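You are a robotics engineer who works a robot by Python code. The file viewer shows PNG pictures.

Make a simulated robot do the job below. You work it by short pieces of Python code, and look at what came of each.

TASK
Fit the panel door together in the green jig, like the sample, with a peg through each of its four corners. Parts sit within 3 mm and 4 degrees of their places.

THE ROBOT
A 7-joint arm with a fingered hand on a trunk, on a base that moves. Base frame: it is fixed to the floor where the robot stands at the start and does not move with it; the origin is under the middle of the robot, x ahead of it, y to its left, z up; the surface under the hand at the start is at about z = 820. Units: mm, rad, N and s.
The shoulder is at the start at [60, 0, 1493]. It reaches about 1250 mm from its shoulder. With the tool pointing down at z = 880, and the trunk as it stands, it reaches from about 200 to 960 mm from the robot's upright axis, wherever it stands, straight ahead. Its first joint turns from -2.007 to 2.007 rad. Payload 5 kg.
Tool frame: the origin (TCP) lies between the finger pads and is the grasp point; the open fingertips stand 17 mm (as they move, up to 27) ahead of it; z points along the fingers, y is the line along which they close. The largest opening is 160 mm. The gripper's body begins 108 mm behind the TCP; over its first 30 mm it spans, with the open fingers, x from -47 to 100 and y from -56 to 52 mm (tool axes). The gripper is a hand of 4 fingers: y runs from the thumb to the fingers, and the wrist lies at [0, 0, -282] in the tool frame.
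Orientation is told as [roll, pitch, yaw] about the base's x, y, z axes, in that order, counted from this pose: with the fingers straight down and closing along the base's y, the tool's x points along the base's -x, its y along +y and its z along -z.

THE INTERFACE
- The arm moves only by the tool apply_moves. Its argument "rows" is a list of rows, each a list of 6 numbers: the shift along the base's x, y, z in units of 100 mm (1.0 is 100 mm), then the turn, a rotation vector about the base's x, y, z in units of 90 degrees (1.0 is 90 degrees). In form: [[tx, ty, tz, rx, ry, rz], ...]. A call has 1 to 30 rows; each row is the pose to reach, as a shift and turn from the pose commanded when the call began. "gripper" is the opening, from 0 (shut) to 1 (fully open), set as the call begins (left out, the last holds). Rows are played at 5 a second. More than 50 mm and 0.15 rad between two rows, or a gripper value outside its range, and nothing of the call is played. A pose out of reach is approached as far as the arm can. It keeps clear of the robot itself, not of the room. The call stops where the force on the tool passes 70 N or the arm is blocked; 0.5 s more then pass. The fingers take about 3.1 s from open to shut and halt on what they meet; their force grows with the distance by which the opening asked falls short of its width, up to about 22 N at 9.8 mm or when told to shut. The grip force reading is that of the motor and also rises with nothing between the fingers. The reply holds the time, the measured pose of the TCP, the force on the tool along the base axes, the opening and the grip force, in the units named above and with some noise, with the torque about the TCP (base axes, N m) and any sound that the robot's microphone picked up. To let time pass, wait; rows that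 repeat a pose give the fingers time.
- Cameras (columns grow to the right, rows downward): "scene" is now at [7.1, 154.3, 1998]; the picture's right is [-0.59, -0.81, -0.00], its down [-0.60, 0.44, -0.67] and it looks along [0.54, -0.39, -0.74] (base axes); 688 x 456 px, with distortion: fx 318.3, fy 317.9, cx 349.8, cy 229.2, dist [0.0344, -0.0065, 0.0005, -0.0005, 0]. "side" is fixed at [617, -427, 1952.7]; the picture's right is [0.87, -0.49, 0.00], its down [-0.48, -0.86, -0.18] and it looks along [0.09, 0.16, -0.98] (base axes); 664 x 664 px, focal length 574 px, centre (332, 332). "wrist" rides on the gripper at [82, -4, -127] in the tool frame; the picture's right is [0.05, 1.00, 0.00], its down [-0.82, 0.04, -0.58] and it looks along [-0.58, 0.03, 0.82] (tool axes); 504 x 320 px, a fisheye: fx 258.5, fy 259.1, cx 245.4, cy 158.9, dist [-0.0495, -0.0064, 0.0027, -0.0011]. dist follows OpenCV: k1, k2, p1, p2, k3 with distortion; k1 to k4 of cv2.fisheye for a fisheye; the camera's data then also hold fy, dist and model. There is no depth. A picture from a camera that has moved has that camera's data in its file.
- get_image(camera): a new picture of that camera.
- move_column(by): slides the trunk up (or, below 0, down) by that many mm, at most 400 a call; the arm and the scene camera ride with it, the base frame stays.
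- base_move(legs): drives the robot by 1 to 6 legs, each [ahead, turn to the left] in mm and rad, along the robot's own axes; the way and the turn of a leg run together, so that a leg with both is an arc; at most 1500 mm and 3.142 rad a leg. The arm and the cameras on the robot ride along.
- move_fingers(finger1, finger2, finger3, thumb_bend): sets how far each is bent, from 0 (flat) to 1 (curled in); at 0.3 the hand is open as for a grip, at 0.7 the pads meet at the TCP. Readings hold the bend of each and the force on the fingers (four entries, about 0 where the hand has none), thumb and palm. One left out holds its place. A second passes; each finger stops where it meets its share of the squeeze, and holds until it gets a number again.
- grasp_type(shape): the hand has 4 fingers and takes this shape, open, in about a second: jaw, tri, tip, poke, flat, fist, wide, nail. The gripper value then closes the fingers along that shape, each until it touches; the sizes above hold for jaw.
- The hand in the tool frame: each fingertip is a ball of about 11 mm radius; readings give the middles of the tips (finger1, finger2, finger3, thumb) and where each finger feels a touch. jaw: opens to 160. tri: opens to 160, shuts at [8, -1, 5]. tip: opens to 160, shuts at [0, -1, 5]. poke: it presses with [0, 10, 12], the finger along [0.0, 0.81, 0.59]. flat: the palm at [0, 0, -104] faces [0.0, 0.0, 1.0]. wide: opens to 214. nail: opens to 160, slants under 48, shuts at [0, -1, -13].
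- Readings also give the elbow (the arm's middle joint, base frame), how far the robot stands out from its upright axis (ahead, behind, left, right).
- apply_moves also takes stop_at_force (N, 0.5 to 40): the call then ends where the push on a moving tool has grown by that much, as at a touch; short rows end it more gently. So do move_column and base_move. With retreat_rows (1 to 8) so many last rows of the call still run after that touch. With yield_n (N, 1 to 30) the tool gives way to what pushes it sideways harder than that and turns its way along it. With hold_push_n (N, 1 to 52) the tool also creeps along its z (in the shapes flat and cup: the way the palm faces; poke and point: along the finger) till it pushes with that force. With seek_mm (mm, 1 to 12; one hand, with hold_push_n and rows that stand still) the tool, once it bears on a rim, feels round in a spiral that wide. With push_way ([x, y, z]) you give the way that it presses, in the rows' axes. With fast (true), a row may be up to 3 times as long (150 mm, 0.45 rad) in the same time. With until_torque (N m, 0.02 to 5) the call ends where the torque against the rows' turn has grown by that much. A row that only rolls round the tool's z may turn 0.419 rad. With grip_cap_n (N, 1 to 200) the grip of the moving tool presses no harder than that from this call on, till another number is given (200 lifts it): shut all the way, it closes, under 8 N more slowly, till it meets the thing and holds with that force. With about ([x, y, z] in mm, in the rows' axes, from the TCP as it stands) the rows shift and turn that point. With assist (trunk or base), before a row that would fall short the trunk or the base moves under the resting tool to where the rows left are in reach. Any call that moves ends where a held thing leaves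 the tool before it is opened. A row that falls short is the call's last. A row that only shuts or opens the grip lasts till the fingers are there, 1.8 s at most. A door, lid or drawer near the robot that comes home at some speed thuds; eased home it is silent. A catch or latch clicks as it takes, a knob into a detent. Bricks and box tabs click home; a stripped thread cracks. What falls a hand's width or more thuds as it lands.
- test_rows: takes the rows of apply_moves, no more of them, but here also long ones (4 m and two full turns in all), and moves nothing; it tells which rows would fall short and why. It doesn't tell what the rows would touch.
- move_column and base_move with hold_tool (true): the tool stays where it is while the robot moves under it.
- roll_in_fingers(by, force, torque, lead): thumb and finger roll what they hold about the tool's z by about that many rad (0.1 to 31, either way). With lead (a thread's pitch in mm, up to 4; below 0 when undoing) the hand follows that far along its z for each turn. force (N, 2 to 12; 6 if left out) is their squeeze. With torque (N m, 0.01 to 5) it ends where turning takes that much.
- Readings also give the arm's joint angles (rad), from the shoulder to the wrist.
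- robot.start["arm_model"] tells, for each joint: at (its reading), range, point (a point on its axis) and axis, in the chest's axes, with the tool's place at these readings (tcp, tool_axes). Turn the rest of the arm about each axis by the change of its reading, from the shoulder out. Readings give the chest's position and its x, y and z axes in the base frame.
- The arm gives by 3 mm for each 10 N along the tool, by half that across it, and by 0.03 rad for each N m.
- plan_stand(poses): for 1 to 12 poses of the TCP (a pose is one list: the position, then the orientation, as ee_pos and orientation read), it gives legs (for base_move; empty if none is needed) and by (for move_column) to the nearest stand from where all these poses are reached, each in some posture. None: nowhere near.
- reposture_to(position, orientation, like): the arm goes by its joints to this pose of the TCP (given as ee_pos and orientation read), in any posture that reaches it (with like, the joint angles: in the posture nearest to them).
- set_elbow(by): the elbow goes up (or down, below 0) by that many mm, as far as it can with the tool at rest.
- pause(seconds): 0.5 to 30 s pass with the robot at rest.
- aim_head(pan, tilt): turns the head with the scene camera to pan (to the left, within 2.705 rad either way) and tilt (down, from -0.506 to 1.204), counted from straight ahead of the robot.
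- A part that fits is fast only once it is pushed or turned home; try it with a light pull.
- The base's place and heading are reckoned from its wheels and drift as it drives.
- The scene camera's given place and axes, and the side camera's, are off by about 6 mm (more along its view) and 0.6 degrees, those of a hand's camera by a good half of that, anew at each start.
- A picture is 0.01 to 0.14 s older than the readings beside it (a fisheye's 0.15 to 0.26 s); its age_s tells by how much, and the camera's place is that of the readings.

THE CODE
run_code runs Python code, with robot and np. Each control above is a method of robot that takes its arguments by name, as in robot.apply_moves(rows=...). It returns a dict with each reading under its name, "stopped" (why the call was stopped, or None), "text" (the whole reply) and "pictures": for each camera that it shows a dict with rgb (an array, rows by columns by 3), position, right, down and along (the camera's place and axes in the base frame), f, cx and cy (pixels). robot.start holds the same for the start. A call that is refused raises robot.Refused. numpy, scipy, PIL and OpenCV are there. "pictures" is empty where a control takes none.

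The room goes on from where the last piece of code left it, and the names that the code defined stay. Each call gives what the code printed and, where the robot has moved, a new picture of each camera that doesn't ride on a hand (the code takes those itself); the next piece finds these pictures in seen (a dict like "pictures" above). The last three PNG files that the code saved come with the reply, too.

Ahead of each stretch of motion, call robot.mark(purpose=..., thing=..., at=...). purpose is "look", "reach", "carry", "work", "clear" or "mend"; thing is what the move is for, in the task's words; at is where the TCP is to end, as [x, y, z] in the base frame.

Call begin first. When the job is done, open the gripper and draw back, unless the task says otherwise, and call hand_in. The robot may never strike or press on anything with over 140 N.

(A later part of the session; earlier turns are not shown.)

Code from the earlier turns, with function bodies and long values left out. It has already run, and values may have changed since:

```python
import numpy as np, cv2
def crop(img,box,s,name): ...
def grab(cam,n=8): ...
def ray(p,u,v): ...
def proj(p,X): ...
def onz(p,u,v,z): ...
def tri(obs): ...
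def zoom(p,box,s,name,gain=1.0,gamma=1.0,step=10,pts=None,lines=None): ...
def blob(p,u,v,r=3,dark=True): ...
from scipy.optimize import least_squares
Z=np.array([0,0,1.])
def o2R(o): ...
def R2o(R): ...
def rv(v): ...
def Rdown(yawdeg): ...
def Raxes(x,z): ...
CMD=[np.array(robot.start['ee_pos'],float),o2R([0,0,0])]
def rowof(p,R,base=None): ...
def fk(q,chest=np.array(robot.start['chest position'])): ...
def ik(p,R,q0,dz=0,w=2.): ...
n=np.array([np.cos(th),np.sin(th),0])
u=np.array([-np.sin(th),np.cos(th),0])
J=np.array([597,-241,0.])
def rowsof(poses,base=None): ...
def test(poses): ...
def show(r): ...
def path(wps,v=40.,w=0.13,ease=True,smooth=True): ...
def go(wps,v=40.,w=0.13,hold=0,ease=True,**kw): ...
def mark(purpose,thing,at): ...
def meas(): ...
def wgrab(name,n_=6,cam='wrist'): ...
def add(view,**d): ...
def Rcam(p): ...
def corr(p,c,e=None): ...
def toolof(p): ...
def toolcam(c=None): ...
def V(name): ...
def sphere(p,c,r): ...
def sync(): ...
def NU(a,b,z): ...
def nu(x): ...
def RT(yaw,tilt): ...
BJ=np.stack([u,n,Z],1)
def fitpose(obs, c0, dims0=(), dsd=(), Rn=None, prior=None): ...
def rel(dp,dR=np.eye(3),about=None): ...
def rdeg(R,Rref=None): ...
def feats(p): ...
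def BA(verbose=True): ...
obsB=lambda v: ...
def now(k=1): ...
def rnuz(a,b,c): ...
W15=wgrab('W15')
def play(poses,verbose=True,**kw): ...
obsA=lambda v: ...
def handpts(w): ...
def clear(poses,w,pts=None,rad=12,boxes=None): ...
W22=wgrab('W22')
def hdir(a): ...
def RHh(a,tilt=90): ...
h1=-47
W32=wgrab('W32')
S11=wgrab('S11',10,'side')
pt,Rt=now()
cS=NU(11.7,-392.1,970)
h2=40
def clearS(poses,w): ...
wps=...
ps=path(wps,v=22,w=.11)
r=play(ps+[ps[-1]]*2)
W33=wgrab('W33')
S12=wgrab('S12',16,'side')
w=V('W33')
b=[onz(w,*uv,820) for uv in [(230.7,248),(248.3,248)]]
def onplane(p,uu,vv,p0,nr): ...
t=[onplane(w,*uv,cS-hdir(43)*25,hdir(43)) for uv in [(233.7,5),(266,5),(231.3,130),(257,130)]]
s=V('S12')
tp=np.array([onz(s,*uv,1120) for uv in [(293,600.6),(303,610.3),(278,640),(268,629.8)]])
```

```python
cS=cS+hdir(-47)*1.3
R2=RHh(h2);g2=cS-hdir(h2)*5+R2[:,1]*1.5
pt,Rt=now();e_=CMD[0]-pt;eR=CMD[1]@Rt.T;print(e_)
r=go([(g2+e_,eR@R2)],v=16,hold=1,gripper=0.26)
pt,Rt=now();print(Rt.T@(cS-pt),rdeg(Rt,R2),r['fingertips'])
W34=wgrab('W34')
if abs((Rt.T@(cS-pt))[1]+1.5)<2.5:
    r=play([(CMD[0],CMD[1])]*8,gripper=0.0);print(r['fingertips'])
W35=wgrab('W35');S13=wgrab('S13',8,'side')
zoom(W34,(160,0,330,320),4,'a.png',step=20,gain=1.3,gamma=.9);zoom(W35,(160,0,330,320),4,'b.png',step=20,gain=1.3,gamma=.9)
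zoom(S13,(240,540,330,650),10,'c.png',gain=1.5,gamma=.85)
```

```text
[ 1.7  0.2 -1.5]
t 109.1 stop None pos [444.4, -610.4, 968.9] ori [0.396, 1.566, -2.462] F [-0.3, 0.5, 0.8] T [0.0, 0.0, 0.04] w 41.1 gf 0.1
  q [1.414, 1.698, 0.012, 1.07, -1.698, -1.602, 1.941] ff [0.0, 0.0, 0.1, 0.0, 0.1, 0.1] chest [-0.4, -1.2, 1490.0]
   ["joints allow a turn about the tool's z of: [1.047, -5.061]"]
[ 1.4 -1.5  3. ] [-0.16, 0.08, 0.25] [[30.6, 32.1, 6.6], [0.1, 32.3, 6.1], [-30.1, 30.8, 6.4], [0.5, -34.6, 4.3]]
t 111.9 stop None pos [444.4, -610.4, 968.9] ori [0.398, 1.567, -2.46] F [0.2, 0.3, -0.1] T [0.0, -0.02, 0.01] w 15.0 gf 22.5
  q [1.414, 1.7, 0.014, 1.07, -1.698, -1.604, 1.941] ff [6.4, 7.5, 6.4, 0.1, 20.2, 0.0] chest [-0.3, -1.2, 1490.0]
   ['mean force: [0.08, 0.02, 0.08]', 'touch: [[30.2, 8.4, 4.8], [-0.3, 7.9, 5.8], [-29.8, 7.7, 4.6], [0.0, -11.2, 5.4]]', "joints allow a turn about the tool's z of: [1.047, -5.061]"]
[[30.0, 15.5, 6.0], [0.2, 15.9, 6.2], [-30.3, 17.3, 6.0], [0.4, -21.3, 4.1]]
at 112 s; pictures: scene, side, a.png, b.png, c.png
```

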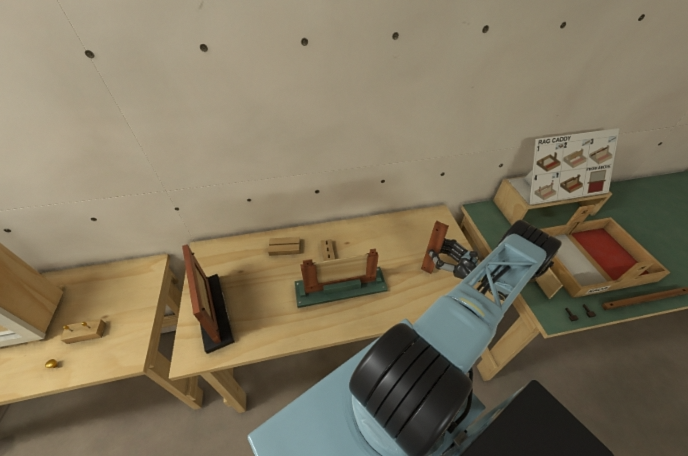

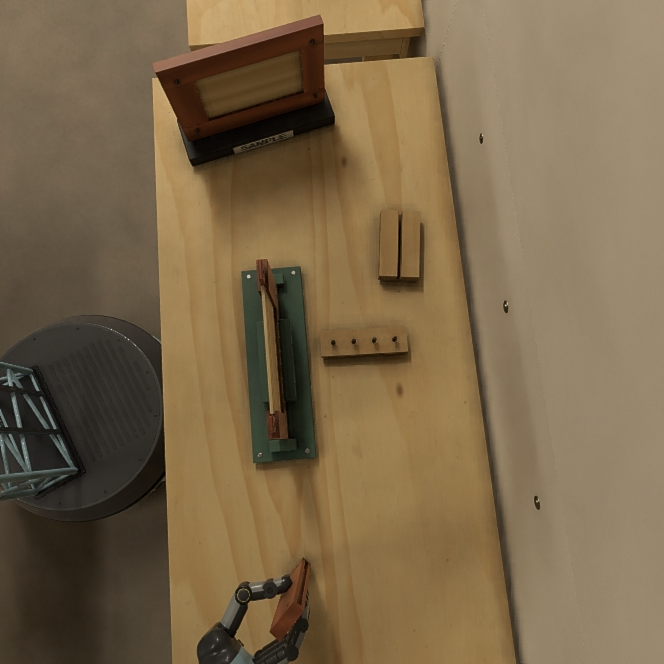

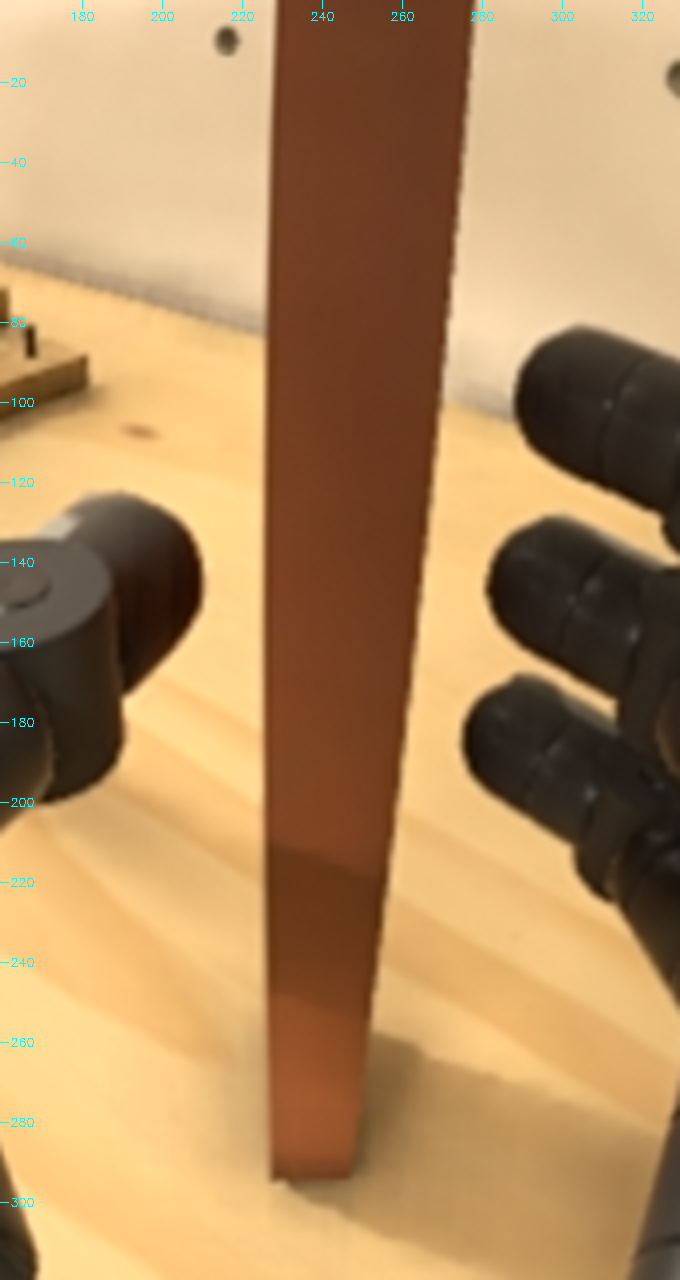

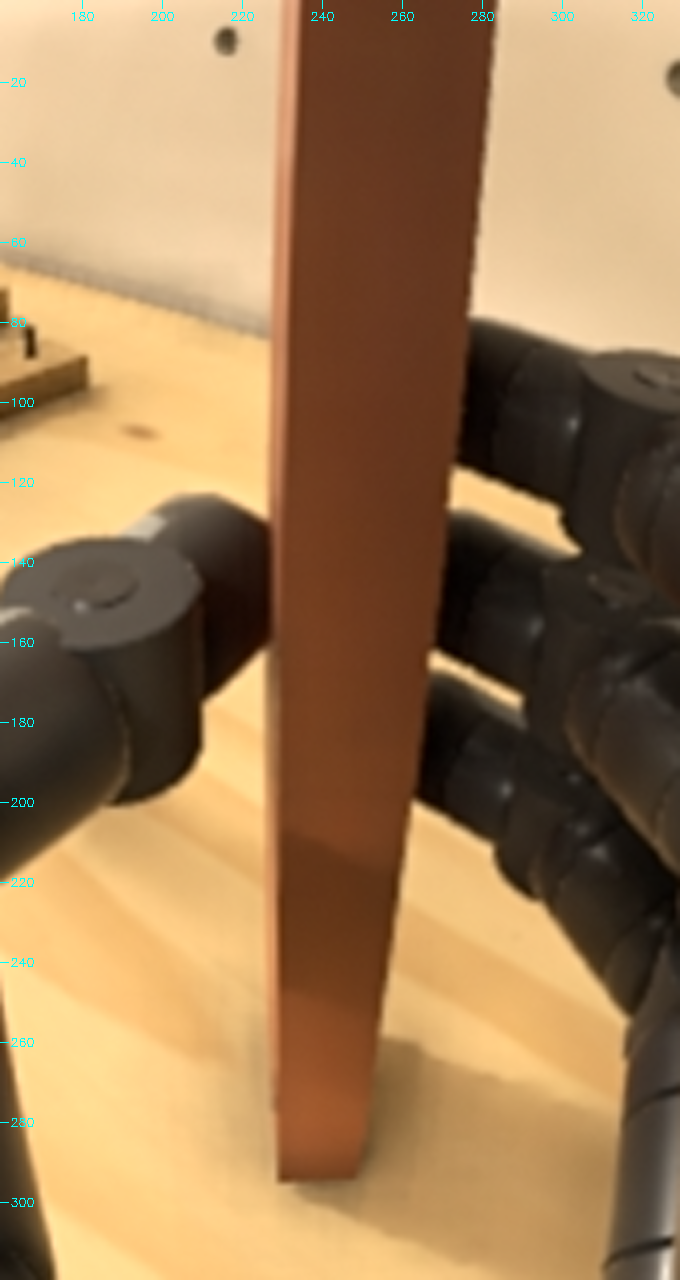

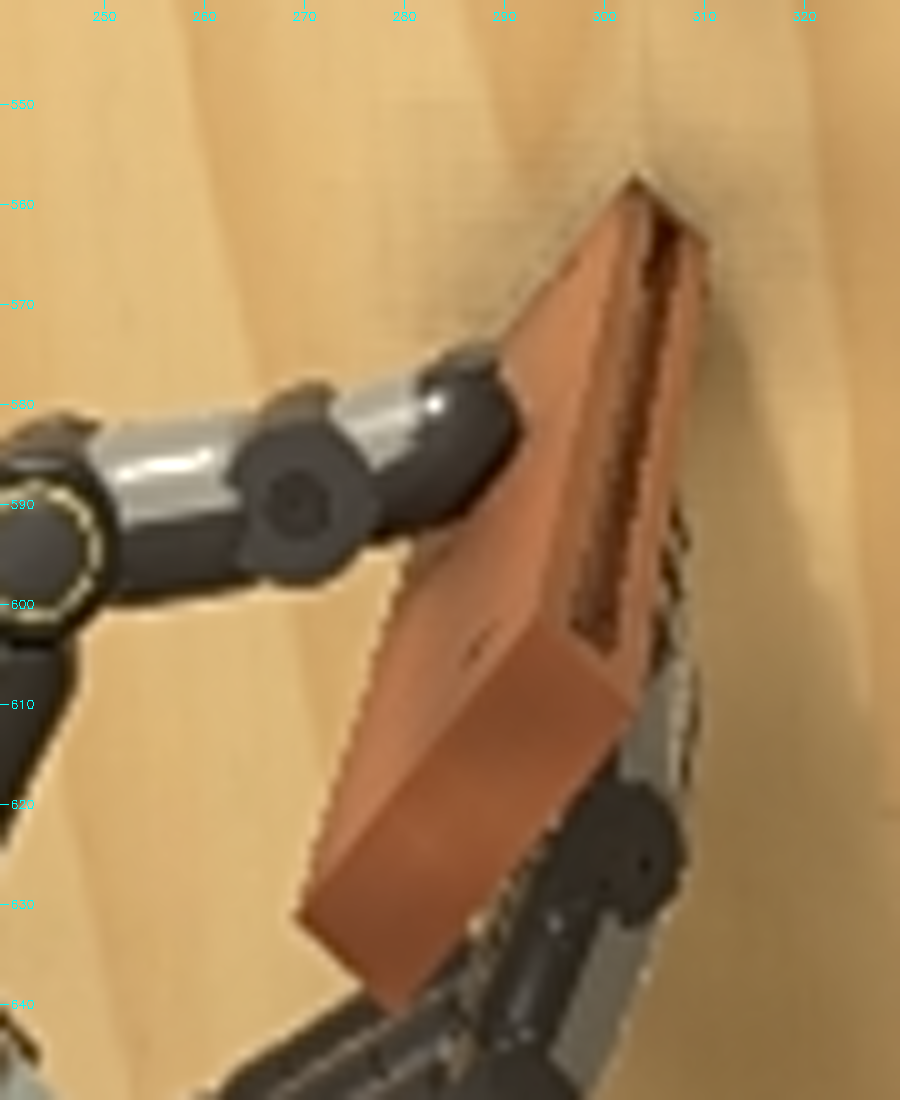

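```python
def edgepts(p,rows,xs,half=3.0,ch=None):
    out=[]
    img=p['f32']
    for y,x in zip(rows,xs):
        seg=img[y-1:y+2].mean(0);x0=int(round(x));h=int(half)
        idx=np.arange(x0-h,x0+h+1);g=np.linalg.norm(seg[idx+1]-seg[idx],axis=1)
        g=np.clip(g-0.3*g.max(),0,None);out.append((float(((idx+.5)*g).sum()/g.sum()),y))
    return out
def fitbox(pts,lines,c0,B,dims,prior=None):
    Vs={v:V(v) for v,*_ in pts+lines}
    def f(x):
        R=rv(x[3:6]/1000)@B;r=[]
        for v,L,uv in pts: r+=list((proj(Vs[v],x[:3]+R@(np.array(L)*dims/2))[0]-uv)/.4)
        for v,La,Lb,uvs in lines:
            A=x[:3]+R@(np.array(La)*dims/2);Bb=x[:3]+R@(np.array(Lb)*dims/2);o=Vs[v]['position']
            nr=np.cross(A-o,Bb-o);nr/=np.linalg.norm(nr)
            r+=[(ray(Vs[v],*uv)[1]@nr)*Vs[v]['f']/.4 for uv in uvs]
        if prior is not None: r+=list(prior(x[:3],R))
        return np.array(r)
    s=least_squares(f,np.r_[c0,0,0,0]);sd=np.sqrt(np.diag(np.linalg.pinv(s.jac.T@s.jac)))
    print('res',np.round(s.fun*.4,1).tolist(),'sd',sd)
    return s.x[:3],rv(s.x[3:6]/1000)@B
DT=np.array([300.5,19.5,50.])
B0=np.stack([Z,hdir(-44),-hdir(46)],1)
pts=[('S13',(1,-1,-1),(293.2,600.6)),('S13',(1,1,-1),(303.2,610.5)),('S13',(1,1,1),(279.3,641.3)),('S13',(1,-1,1),(269.2,631.3)),('S13',(-1,-1,-1),(303.2,557)),('S13',(-1,1,-1),(310.5,564)),
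('W35',(-1,-1,1),(229,294.6)),('W35',(-1,1,1),(248.8,294.2))]
lines=[('W35',(1,1,1),(-1,1,1),edgepts(W35,[5,40,70,220,260],[283.3,280,277,259.5,254])),('W35',(1,-1,-1),(-1,-1,-1),edgepts(W35,[5,40,100,200],[229.7,228.3,227,226],2))]
print(lines)
cq,Bq=fitbox(pts,lines,cS,B0,DT)
pt,Rt=toolof(W35);cin2=Rt.T@(cq-pt);Bin2=Rt.T@Bq;print(nu(cq),cin2,np.round(Bin2,3).tolist())
RF=BJ@Bin2.T;print('final tool',rdeg(RF,RT(-114,0)))
tgF=NU(2.2,0.6,1047+25+12)-RF@cin2
p=CMD[0].copy();R=CMD[1]
wps=[(p+Z*50,R),(NU(5,-365,1105),RHh(48,62)),(NU(2,-260,1150),RHh(68,28)),(tgF-u*70+Z*35,RF),(tgF+Z*12,RF),(tgF,RF)]
ps=path(wps,v=30,w=.11);ps+=[ps[-1]]*2
stp=np.array([cin2+Bin2@(np.array([a,b,c])*DT/2) for a in np.linspace(-1,1,25) for b in (-1,0,1) for c in (-1,1)])
clear(ps,0,stp,0);clear(ps,20);test(ps[::2])
```

```text
[('W35', (1, 1, 1), (-1, 1, 1), [(283.4569629710056, 5), (280.5596639180362, 40), (277.4970153539902, 70), (259.58640616751046, 220), (254.15779671789497, 260)]), ('W35', (1, -1, -1), (-1, -1, -1), [(229.85779801409547, 5), (228.2921203915912, 40), (227.14823960631904, 100), (226.82028195206206, 200)])]
res [0.0, 0.1, 0.8, 0.3, -0.2, -0.1, -0.9, -0.5, -0.4, -0.4, 0.1, -0.2, -0.7, 0.1, 0.5, -0.2, -0.2, -0.2, 0.1, 0.6, 0.4, 0.1, 0.3, -0.1, -0.6] sd [0.2 0.1 0.8 1.  1.9 3. ]
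[  13.4 -392.8  974.1] [ 5.6 -1.1  3.8] [[1.0, -0.004, 0.002], [0.004, 0.998, 0.067], [0.002, 0.067, -0.998]]
final tool [0.13, -3.86, 0.21]
{'railA': (11.0, 22), 'railB': (11.0, 22), 'stile': (171.0, 22), 'plate': (179.3, 0), 'table': (18.4, 0), 'panel': (34.0, 22)}
{'railA': (56.1, 19), 'railB': (67.4, 22), 'stile': (182.6, 24), 'plate': (224.2, 0), 'table': (115.2, 0), 'panel': (47.7, 22)}
every row is in reach
at 112 s; pictures: scene, side
```

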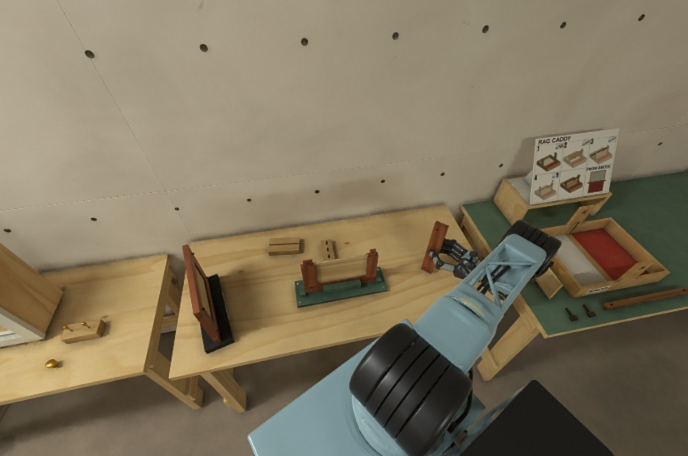

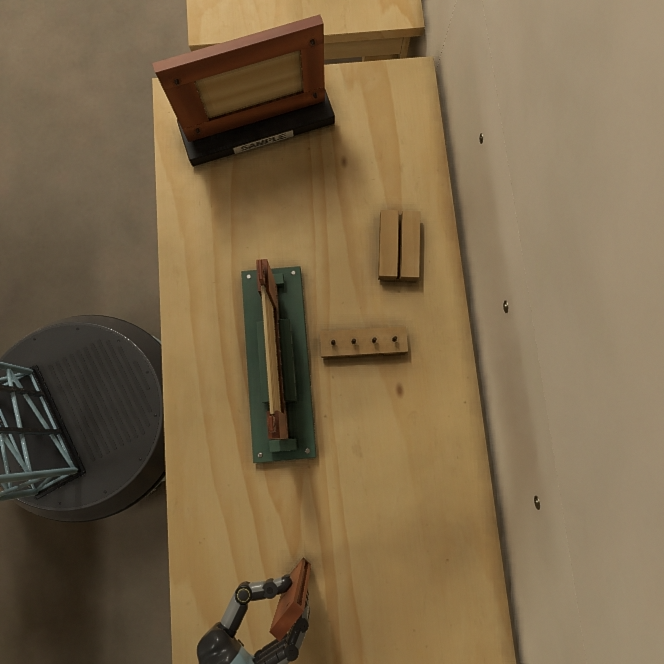

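```python
cin2[0]=1.8
tgF=NU(2.2,0.6,1047+25+10)-RF@cin2
wps=[(p+Z*50,R),(NU(5,-365,1105),RHh(48,62)),(NU(2,-260,1150),RHh(68,28)),(tgF-u*70+Z*37,RF),(tgF+Z*12,RF),(tgF,RF)]
ps=path(wps,v=30,w=.11);ps+=[ps[-1]]*2
mark('carry','top stile',tgF-Z*39)
r=play(ps);print(r['elbow'])
W36=wgrab('W36');S14=wgrab('S14',12,'side')
zoom(W36,(100,0,400,320),3,'a.png',step=20,gain=1.3,gamma=.9)
zoom(S14,(225,230,305,460),5,'b.png',gain=1.6,gamma=.85)
zoom(S14,(250,395,300,450),16,'c.png',gain=1.7,gamma=.85,step=5)
```

```text
t 117.3 stop None pos [599.5, -244.5, 1086.5] ori [0.065, -0.001, -1.986] F [0.1, -0.3, -1.4] T [0.05, -0.01, 0.0] w 14.6 gf 22.1
  q [0.087, 0.878, -0.412, 2.016, -2.176, -0.379, 2.288] ff [6.2, 7.6, 6.2, 0.0, 20.0, 0.0] chest [1.2, -0.3, 1488.8]
   ['mean force: [0.09, -0.12, -1.61]', 'touch: [[30.8, 8.8, 4.8], [-0.5, 8.8, 6.0], [-29.3, 8.6, 4.8], [0.7, -10.6, 4.7]]', "joints allow a turn about the tool's z of: [0.873, -5.76]"]
[465.9, -54.0, 1778.2]
at 117 s; pictures: scene, side, a.png, b.png, c.png
```

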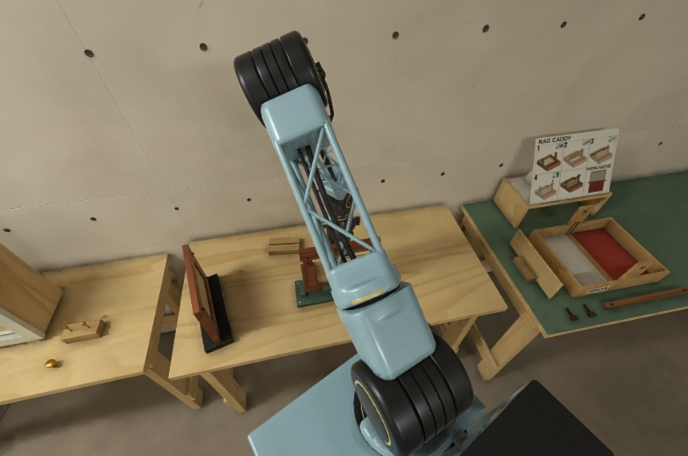

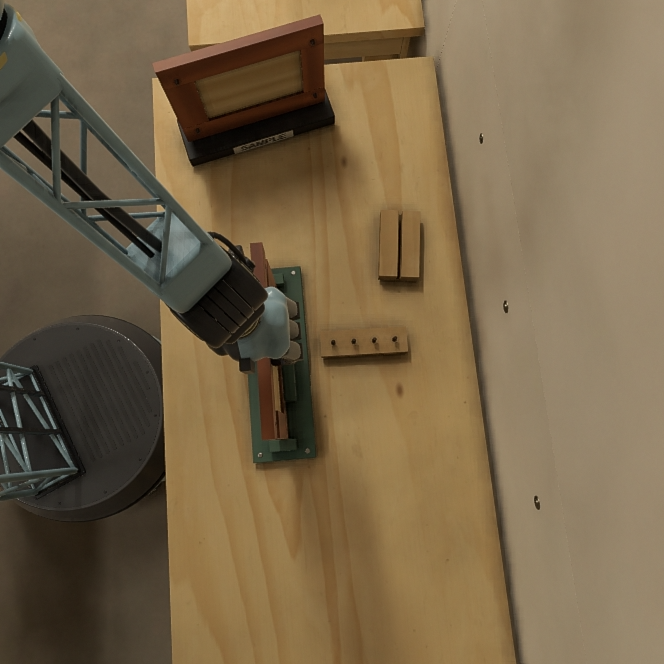

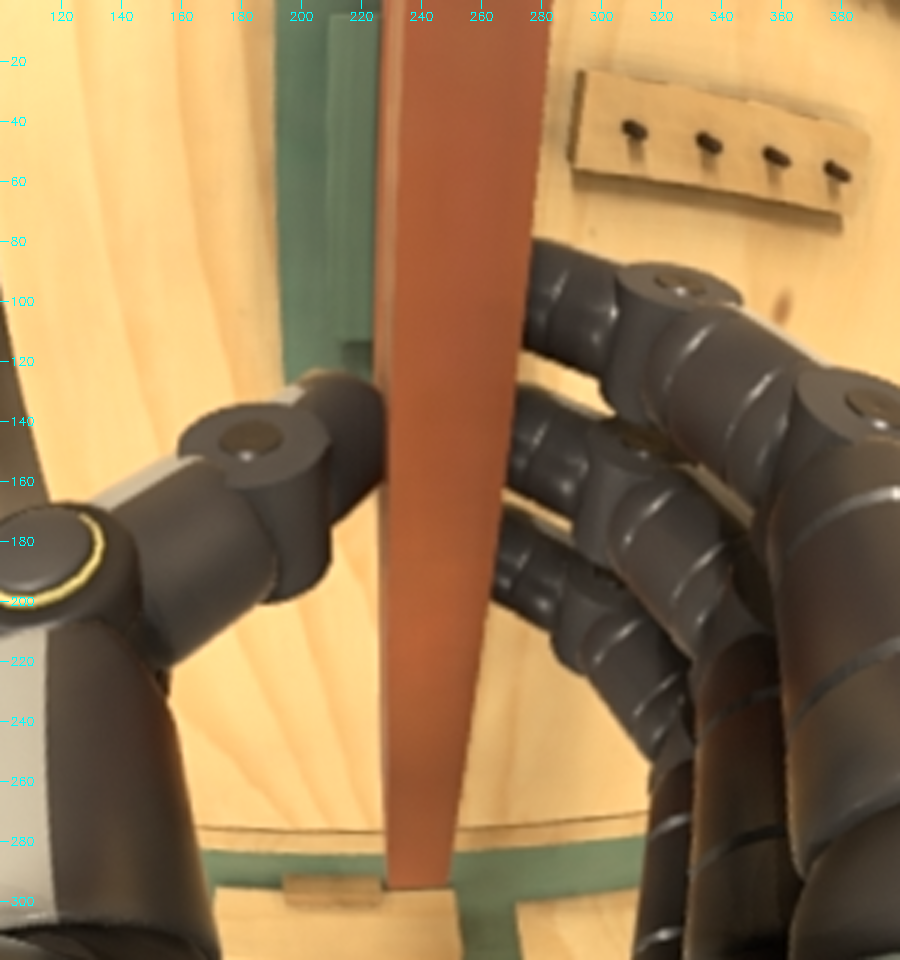

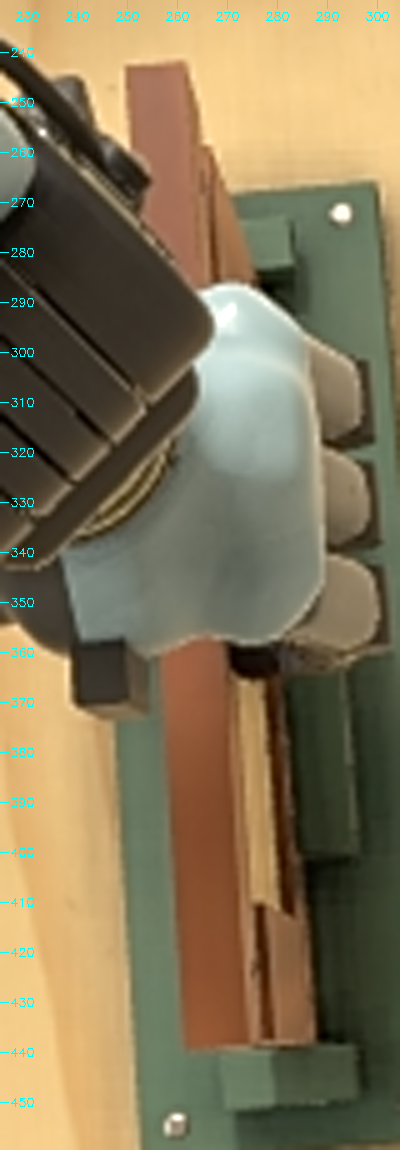

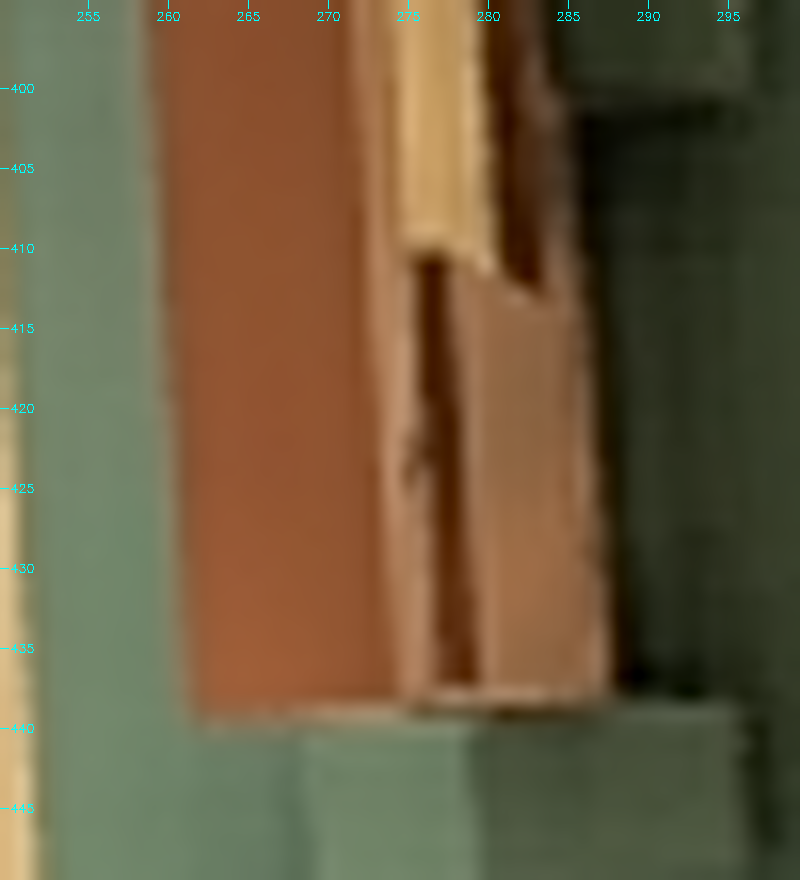

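```python
def sedge(p,cam,a,b,c,axis='n',span=None,half=2.0,show_=False):
    # edge expected at nu coords; a=n, b=u, c=z; averaged profile along the other axis
    other=np.linspace(*span,25);offs=np.arange(-half*1.6-1.6,half*1.6+1.61,.1)
    prof=[]
    for o in offs:
        X=np.array([NU(a+o,t,c) if axis=='n' else NU(t,b+o,c) for t in other]);uv=proj(cam,X).astype(np.float32)
        prof.append(cv2.remap(p['f32'],uv[None,:,0],uv[None,:,1],cv2.INTER_CUBIC)[0].mean(0))
    prof=np.array(prof);g=np.linalg.norm(prof[8:]-prof[:-8],axis=1);oo=offs[4:-4]
    m=np.abs(oo)<=half*1.6;i=np.argmax(g*m);w=np.clip(g-.6*g[i],0,None)*(np.abs(oo-oo[i])<1.6)
    return round(float((a if axis=='n' else b)+(w*oo).sum()/w.sum()),2),round(float(g[i]))
s=V('S12')
print('A front',sedge(S12,s,-6.5,0,1018,span=(-146,-108)),'A back',sedge(S12,s,12.7,0,1018,span=(-146,-108),half=1.2),'A end',sedge(S12,s,0,-149.5,1018,'u',span=(-5,2)),'A inner',sedge(S12,s,0,-105,1018,'u',span=(-5.5,-2)))
print('B front',sedge(S12,s,-8.5,0,1018,span=(134,149)),sedge(S12,s,-8.5,0,1018,span=(98,128)),'B back',sedge(S12,s,11,0,1018,span=(100,130),half=1.2),'B end',sedge(S12,s,0,151,1018,'u',span=(-6,9)))
pt,Rt=toolof(W36);cq=pt+Rt@cin2;Bq=Rt@Bin2;print(nu(cq),rdeg(Bq@BJ.T,np.eye(3)))
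zt=cq[2]+25
def stilemeas(Sx,zt):
    print('front A',sedge(Sx,s,-7,0,zt,span=(-146,-108)),'mid',sedge(Sx,s,-7,0,zt,span=(-100,-50)),'front B',sedge(Sx,s,-8,0,zt,span=(128,148)))
    print('back A',sedge(Sx,s,12,0,zt,span=(-146,-108),half=1.5),'back B',sedge(Sx,s,11,0,zt,span=(100,140),half=1.5))
    print('back low A',sedge(Sx,s,12,0,zt-50,span=(-146,-108),half=1.2))
    print('ends',sedge(Sx,s,0,-150,zt,'u',span=(-5,2)),sedge(Sx,s,0,151,zt,'u',span=(-6,9)))
stilemeas(S14,zt)
lines=[('W36',(1,1,1),(-1,1,1),edgepts(W36,[5,40,70,220,260],[283.3,280,277,259.5,254])),('W36',(1,-1,1),(-1,-1,1),edgepts(W36,[5,40,100,200,260],[234,232.8,231,229,228.7],2))]
print(lines, edgepts(W35,[5,40,100,200,260],[234,232.8,231,229,228.7],2))
zoom(W36,(215,270,265,305),16,'a.png',gain=1.2);zoom(W35,(215,270,265,305),16,'b.png',gain=1.5)
```

```text
A front (-6.47, 7) A back (12.33, 19) A end (-151.37, 22) A inner (-104.48, 20)
B front (-8.37, 28) (-5.07, 13) B back (10.43, 31) B end (151.46, 39)
[   2.8   -0.2 1083.3] [-0.12, 0.06, 0.1]
front A (-6.33, 15) mid (-6.28, 10) front B (-6.28, 46)
back A (12.56, 24) back B (12.2, 7)
back low A (11.92, 34)
ends (-150.97, 10) (148.89, 39)
[('W36', (1, 1, 1), (-1, 1, 1), [(283.394374946539, 5), (280.4942072435136, 40), (277.5836216190426, 70), (259.7441382265466, 220), (253.92380274284136, 260)]), ('W36', (1, -1, 1), (-1, -1, 1), [(234.08616736155622, 5), (232.55428921394457, 40), (230.51023841490772, 100), (228.5714463251506, 200), (228.00209911537982, 260)])] [(234.1376899607843, 5), (232.82702063616202, 40), (231.0045854202855, 100), (228.43754595043484, 200), (228.90998239547002, 260)]
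at 117 s; pictures: a.png, b.png
```

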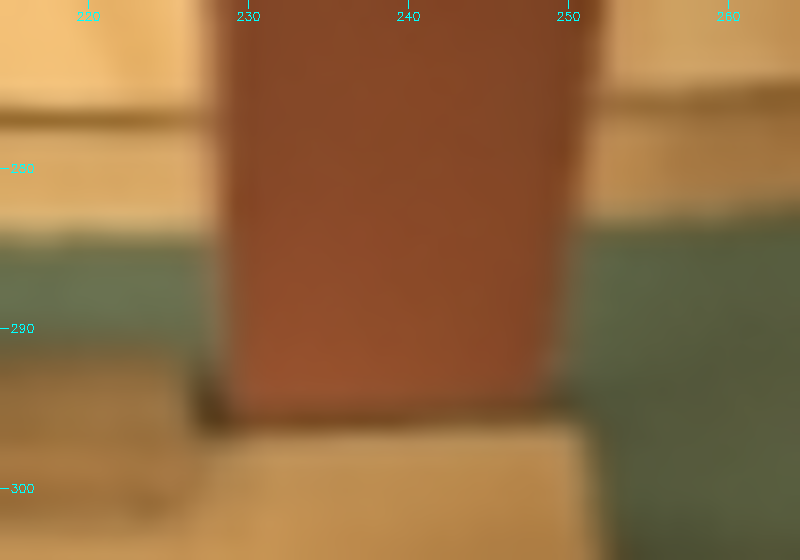

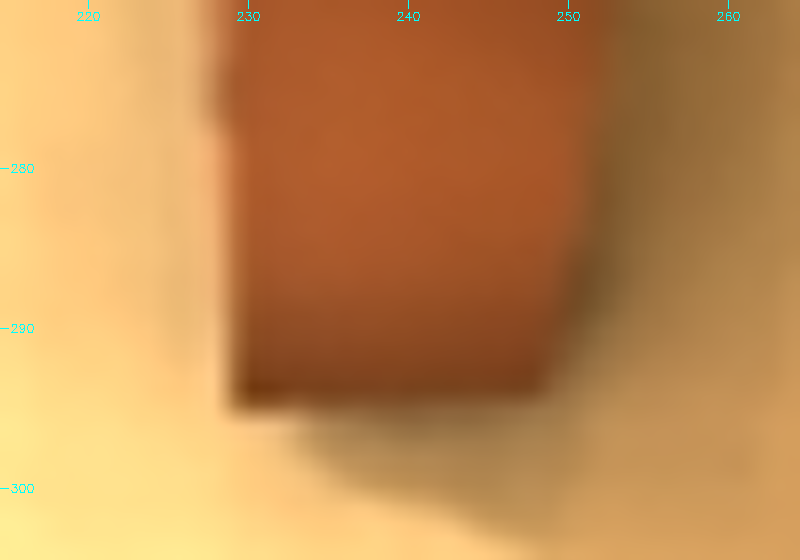

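```python
a=rel(u*1.9-n*.65-Z*8,rnuz(.1,-.1,.44),cq)
mark('work','top stile',pt-Z*40)
r=go([a],v=4,hold=2)
S15=wgrab('S15',16,'side');pt,Rt=now();cq=pt+Rt@cin2;Bq=Rt@Bin2;print(nu(cq),rdeg(Bq@BJ.T,np.eye(3)))
stilemeas(S15,cq[2]+25)
zoom(S15,(250,395,300,450),16,'c.png',gain=1.7,gamma=.85,step=5);zoom(S15,(240,235,290,295),16,'b.png',gain=1.7,gamma=.85,step=5)
```

```text
t 118.7 stop None pos [599.2, -242.4, 1078.6] ori [0.067, 0.011, -1.975] F [-0.5, -0.3, -1.3] T [0.0, -0.01, 0.02] w 14.6 gf 21.6
  q [0.124, 0.881, -0.367, 2.014, -2.189, -0.353, 2.281] ff [6.2, 7.4, 6.3, 0.0, 20.1, 0.1] chest [1.1, -0.3, 1488.7]
   ['mean force: [-0.23, -0.03, -2.08]', 'touch: [[30.4, 7.5, 5.5], [0.2, 8.0, 5.2], [-30.4, 8.7, 4.9], [0.4, -11.1, 4.5]]', "joints allow a turn about the tool's z of: [0.873, -5.76]"]
[   1.2    1.2 1073.6] [0.31, -0.0, 0.54]
front A (-6.29, 14) mid (-6.64, 11) front B (-8.69, 43)
back A (12.68, 22) back B (13.44, 15)
back low A (12.01, 33)
ends (-149.6, 9) (151.5, 40)
at 119 s; pictures: scene, side, c.png, b.png
```

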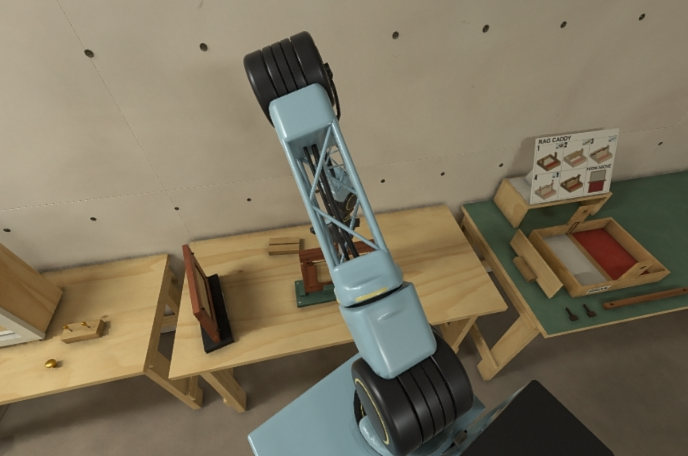

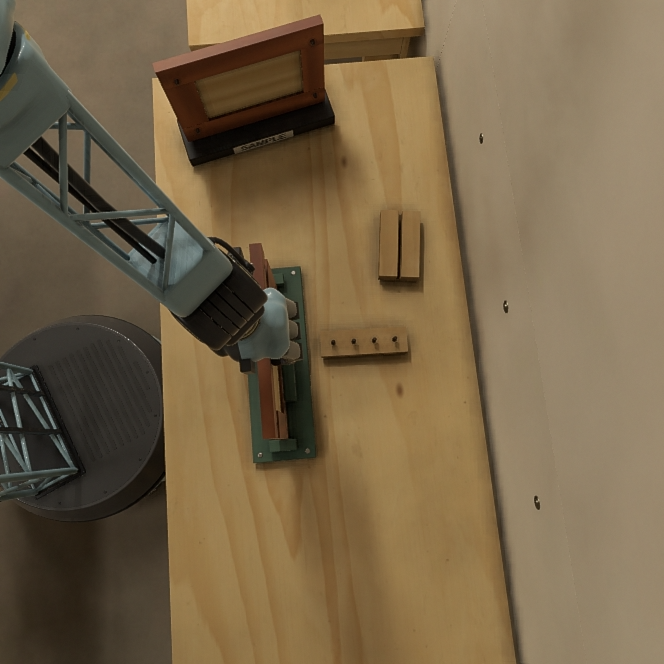

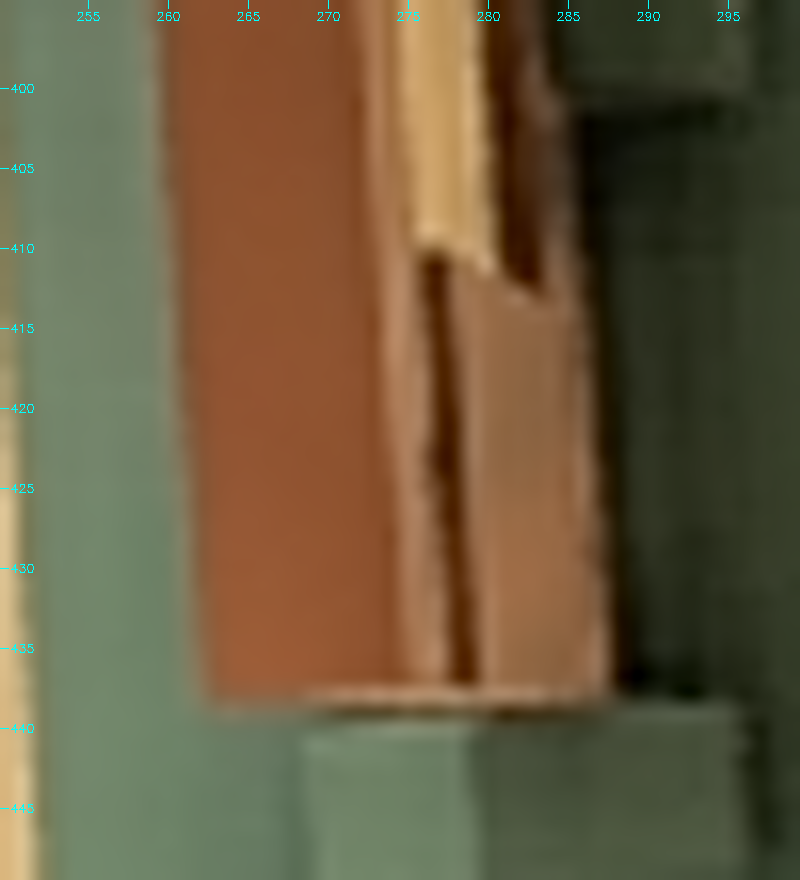

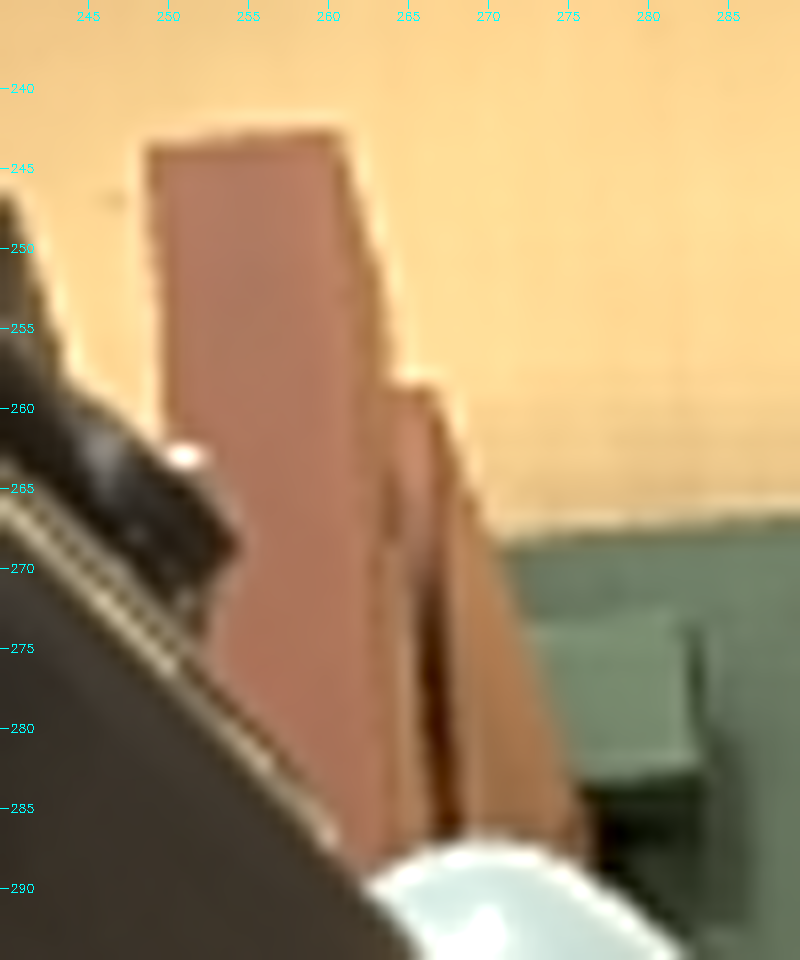

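```python
p,R=CMD[0].copy()+n*.3,CMD[1]
r=play([(p-Z*d,R) for d in [1,2.5,4,6,8,11,14,17,20,23,25,27,29,31,33,35]],stop_at_force=6)
S16=wgrab('S16',12,'side');pt,Rt=now();cq=pt+Rt@cin2;Bq=Rt@Bin2;print(nu(cq),rdeg(Bq@BJ.T,np.eye(3)))
stilemeas(S16,cq[2]+25)
C3=wgrab('C3',8,'scene');zoom(C3,(285,225,400,315),10,'a.png',gain=1.4,gamma=.85)
zoom(S16,(250,395,300,450),16,'c.png',gain=1.7,gamma=.85,step=5);zoom(S16,(240,235,290,295),16,'b.png',gain=1.7,gamma=.85,step=5)
```

```text
t 122.6 stop stopped in row 16: the force on the tool changed by as much as was asked; the commanded pose now lies on the row's line, as far along as the tool got pos [599.2, -241.5, 1047.4] ori [0.067, 0.009, -1.975] F [0.8, 0.6, 1.5] T [-0.02, 0.04, 0.0] w 14.5 gf 21.8
  q [0.157, 0.935, -0.321, 1.993, -2.136, -0.311, 2.229] ff [6.4, 8.4, 6.4, 0.0, 21.1, 0.1] chest [0.9, 0.1, 1488.7]
   ['touch: [[31.2, 7.9, 4.9], [-0.1, 6.9, 5.4], [-30.4, 7.1, 4.8], [0.0, -11.3, 4.9]]', "joints allow a turn about the tool's z of: [1.047, -5.76]", "stopped in row 16: the force on the tool changed by as much as was asked; the commanded pose now lies on the row's line, as far along as the tool got"]
[   2.4    2.1 1043.8] [0.25, 0.0, 0.63]
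front A (-6.81, 12) mid (-7.1, 10) front B (-8.71, 47)
back A (12.14, 17) back B (9.9, 9)
back low A (10.03, 7)
ends (-149.64, 13) (151.47, 39)
at 123 s; pictures: scene, side, a.png, c.png, b.png
```

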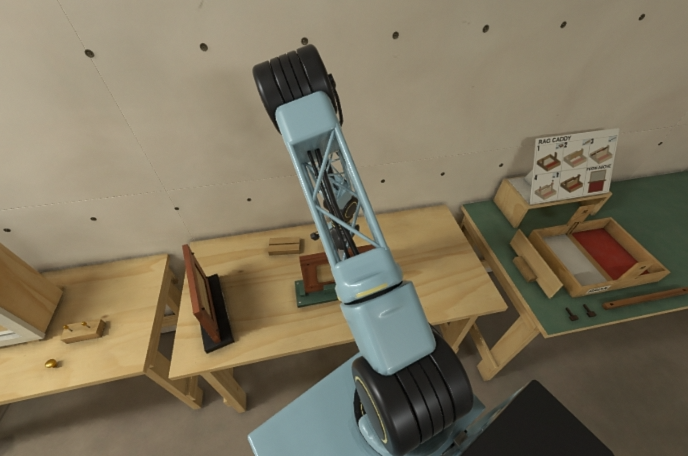

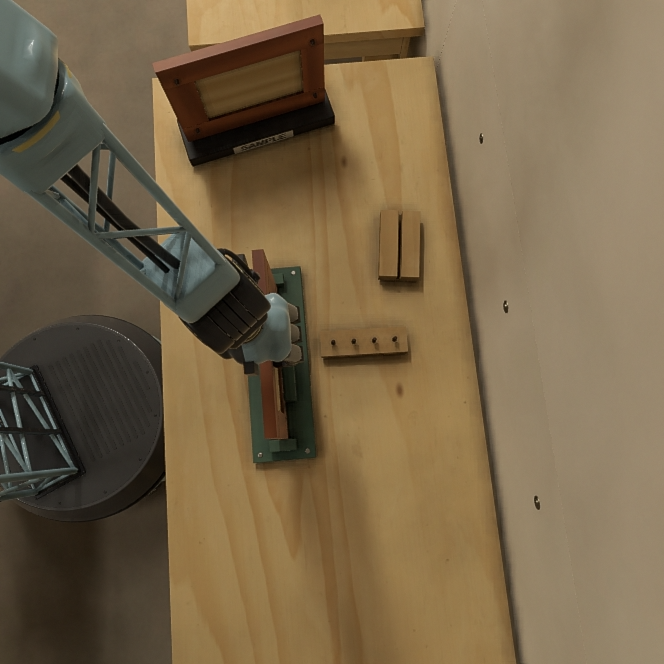

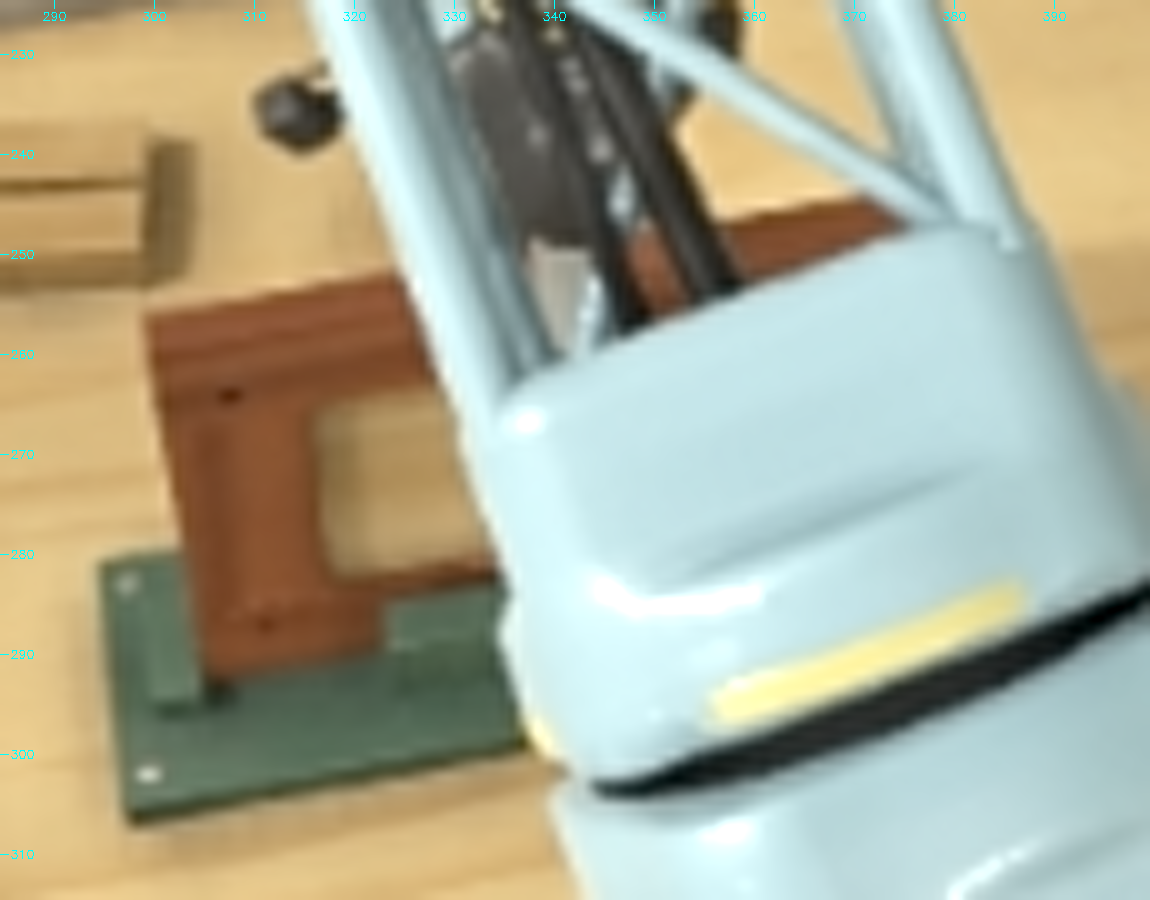

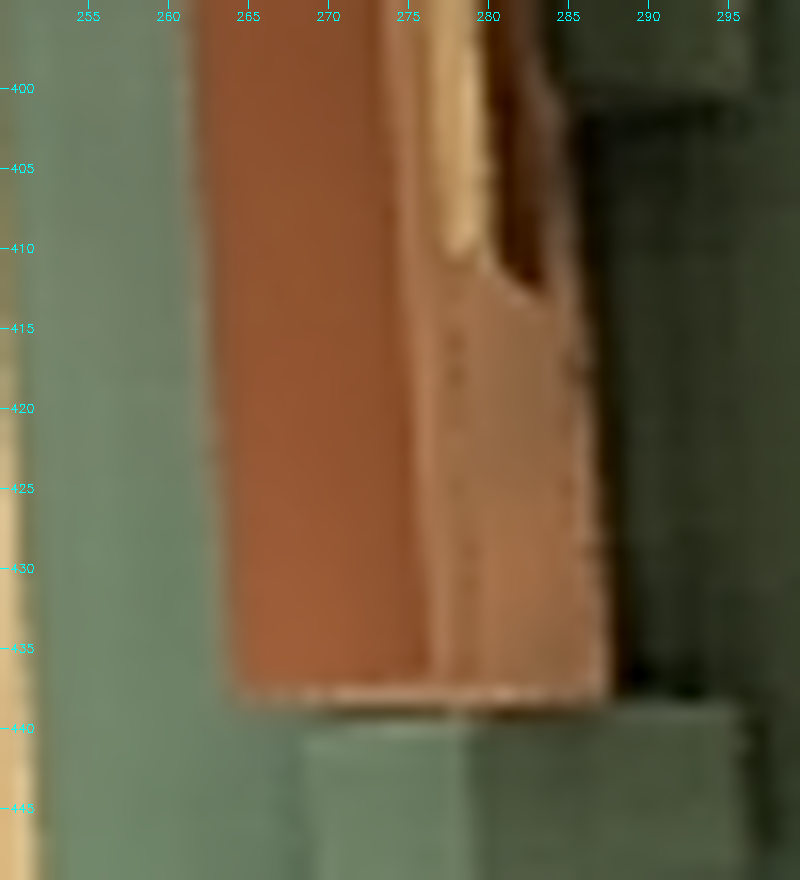

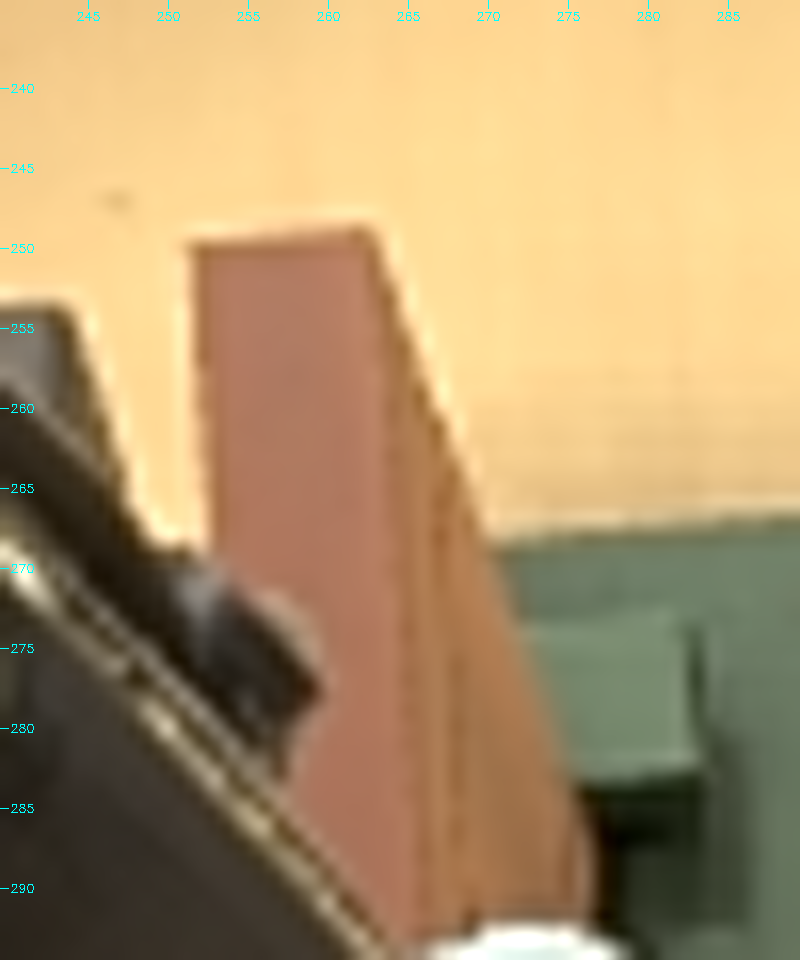

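```python
W37=wgrab('W37')
zoom(W37,(290,20,410,100),12,'a.png',gain=1.1,gamma=.7,step=5)
zoom(W15,(0,90,75,160),14,'b.png',gain=1.2,gamma=.7,step=5)
zoom(W22,(160,225,260,265),14,'c.png',gain=1.1,gamma=.7,step=5)
```

```text
at 123 s; pictures: a.png, b.png, c.png
```

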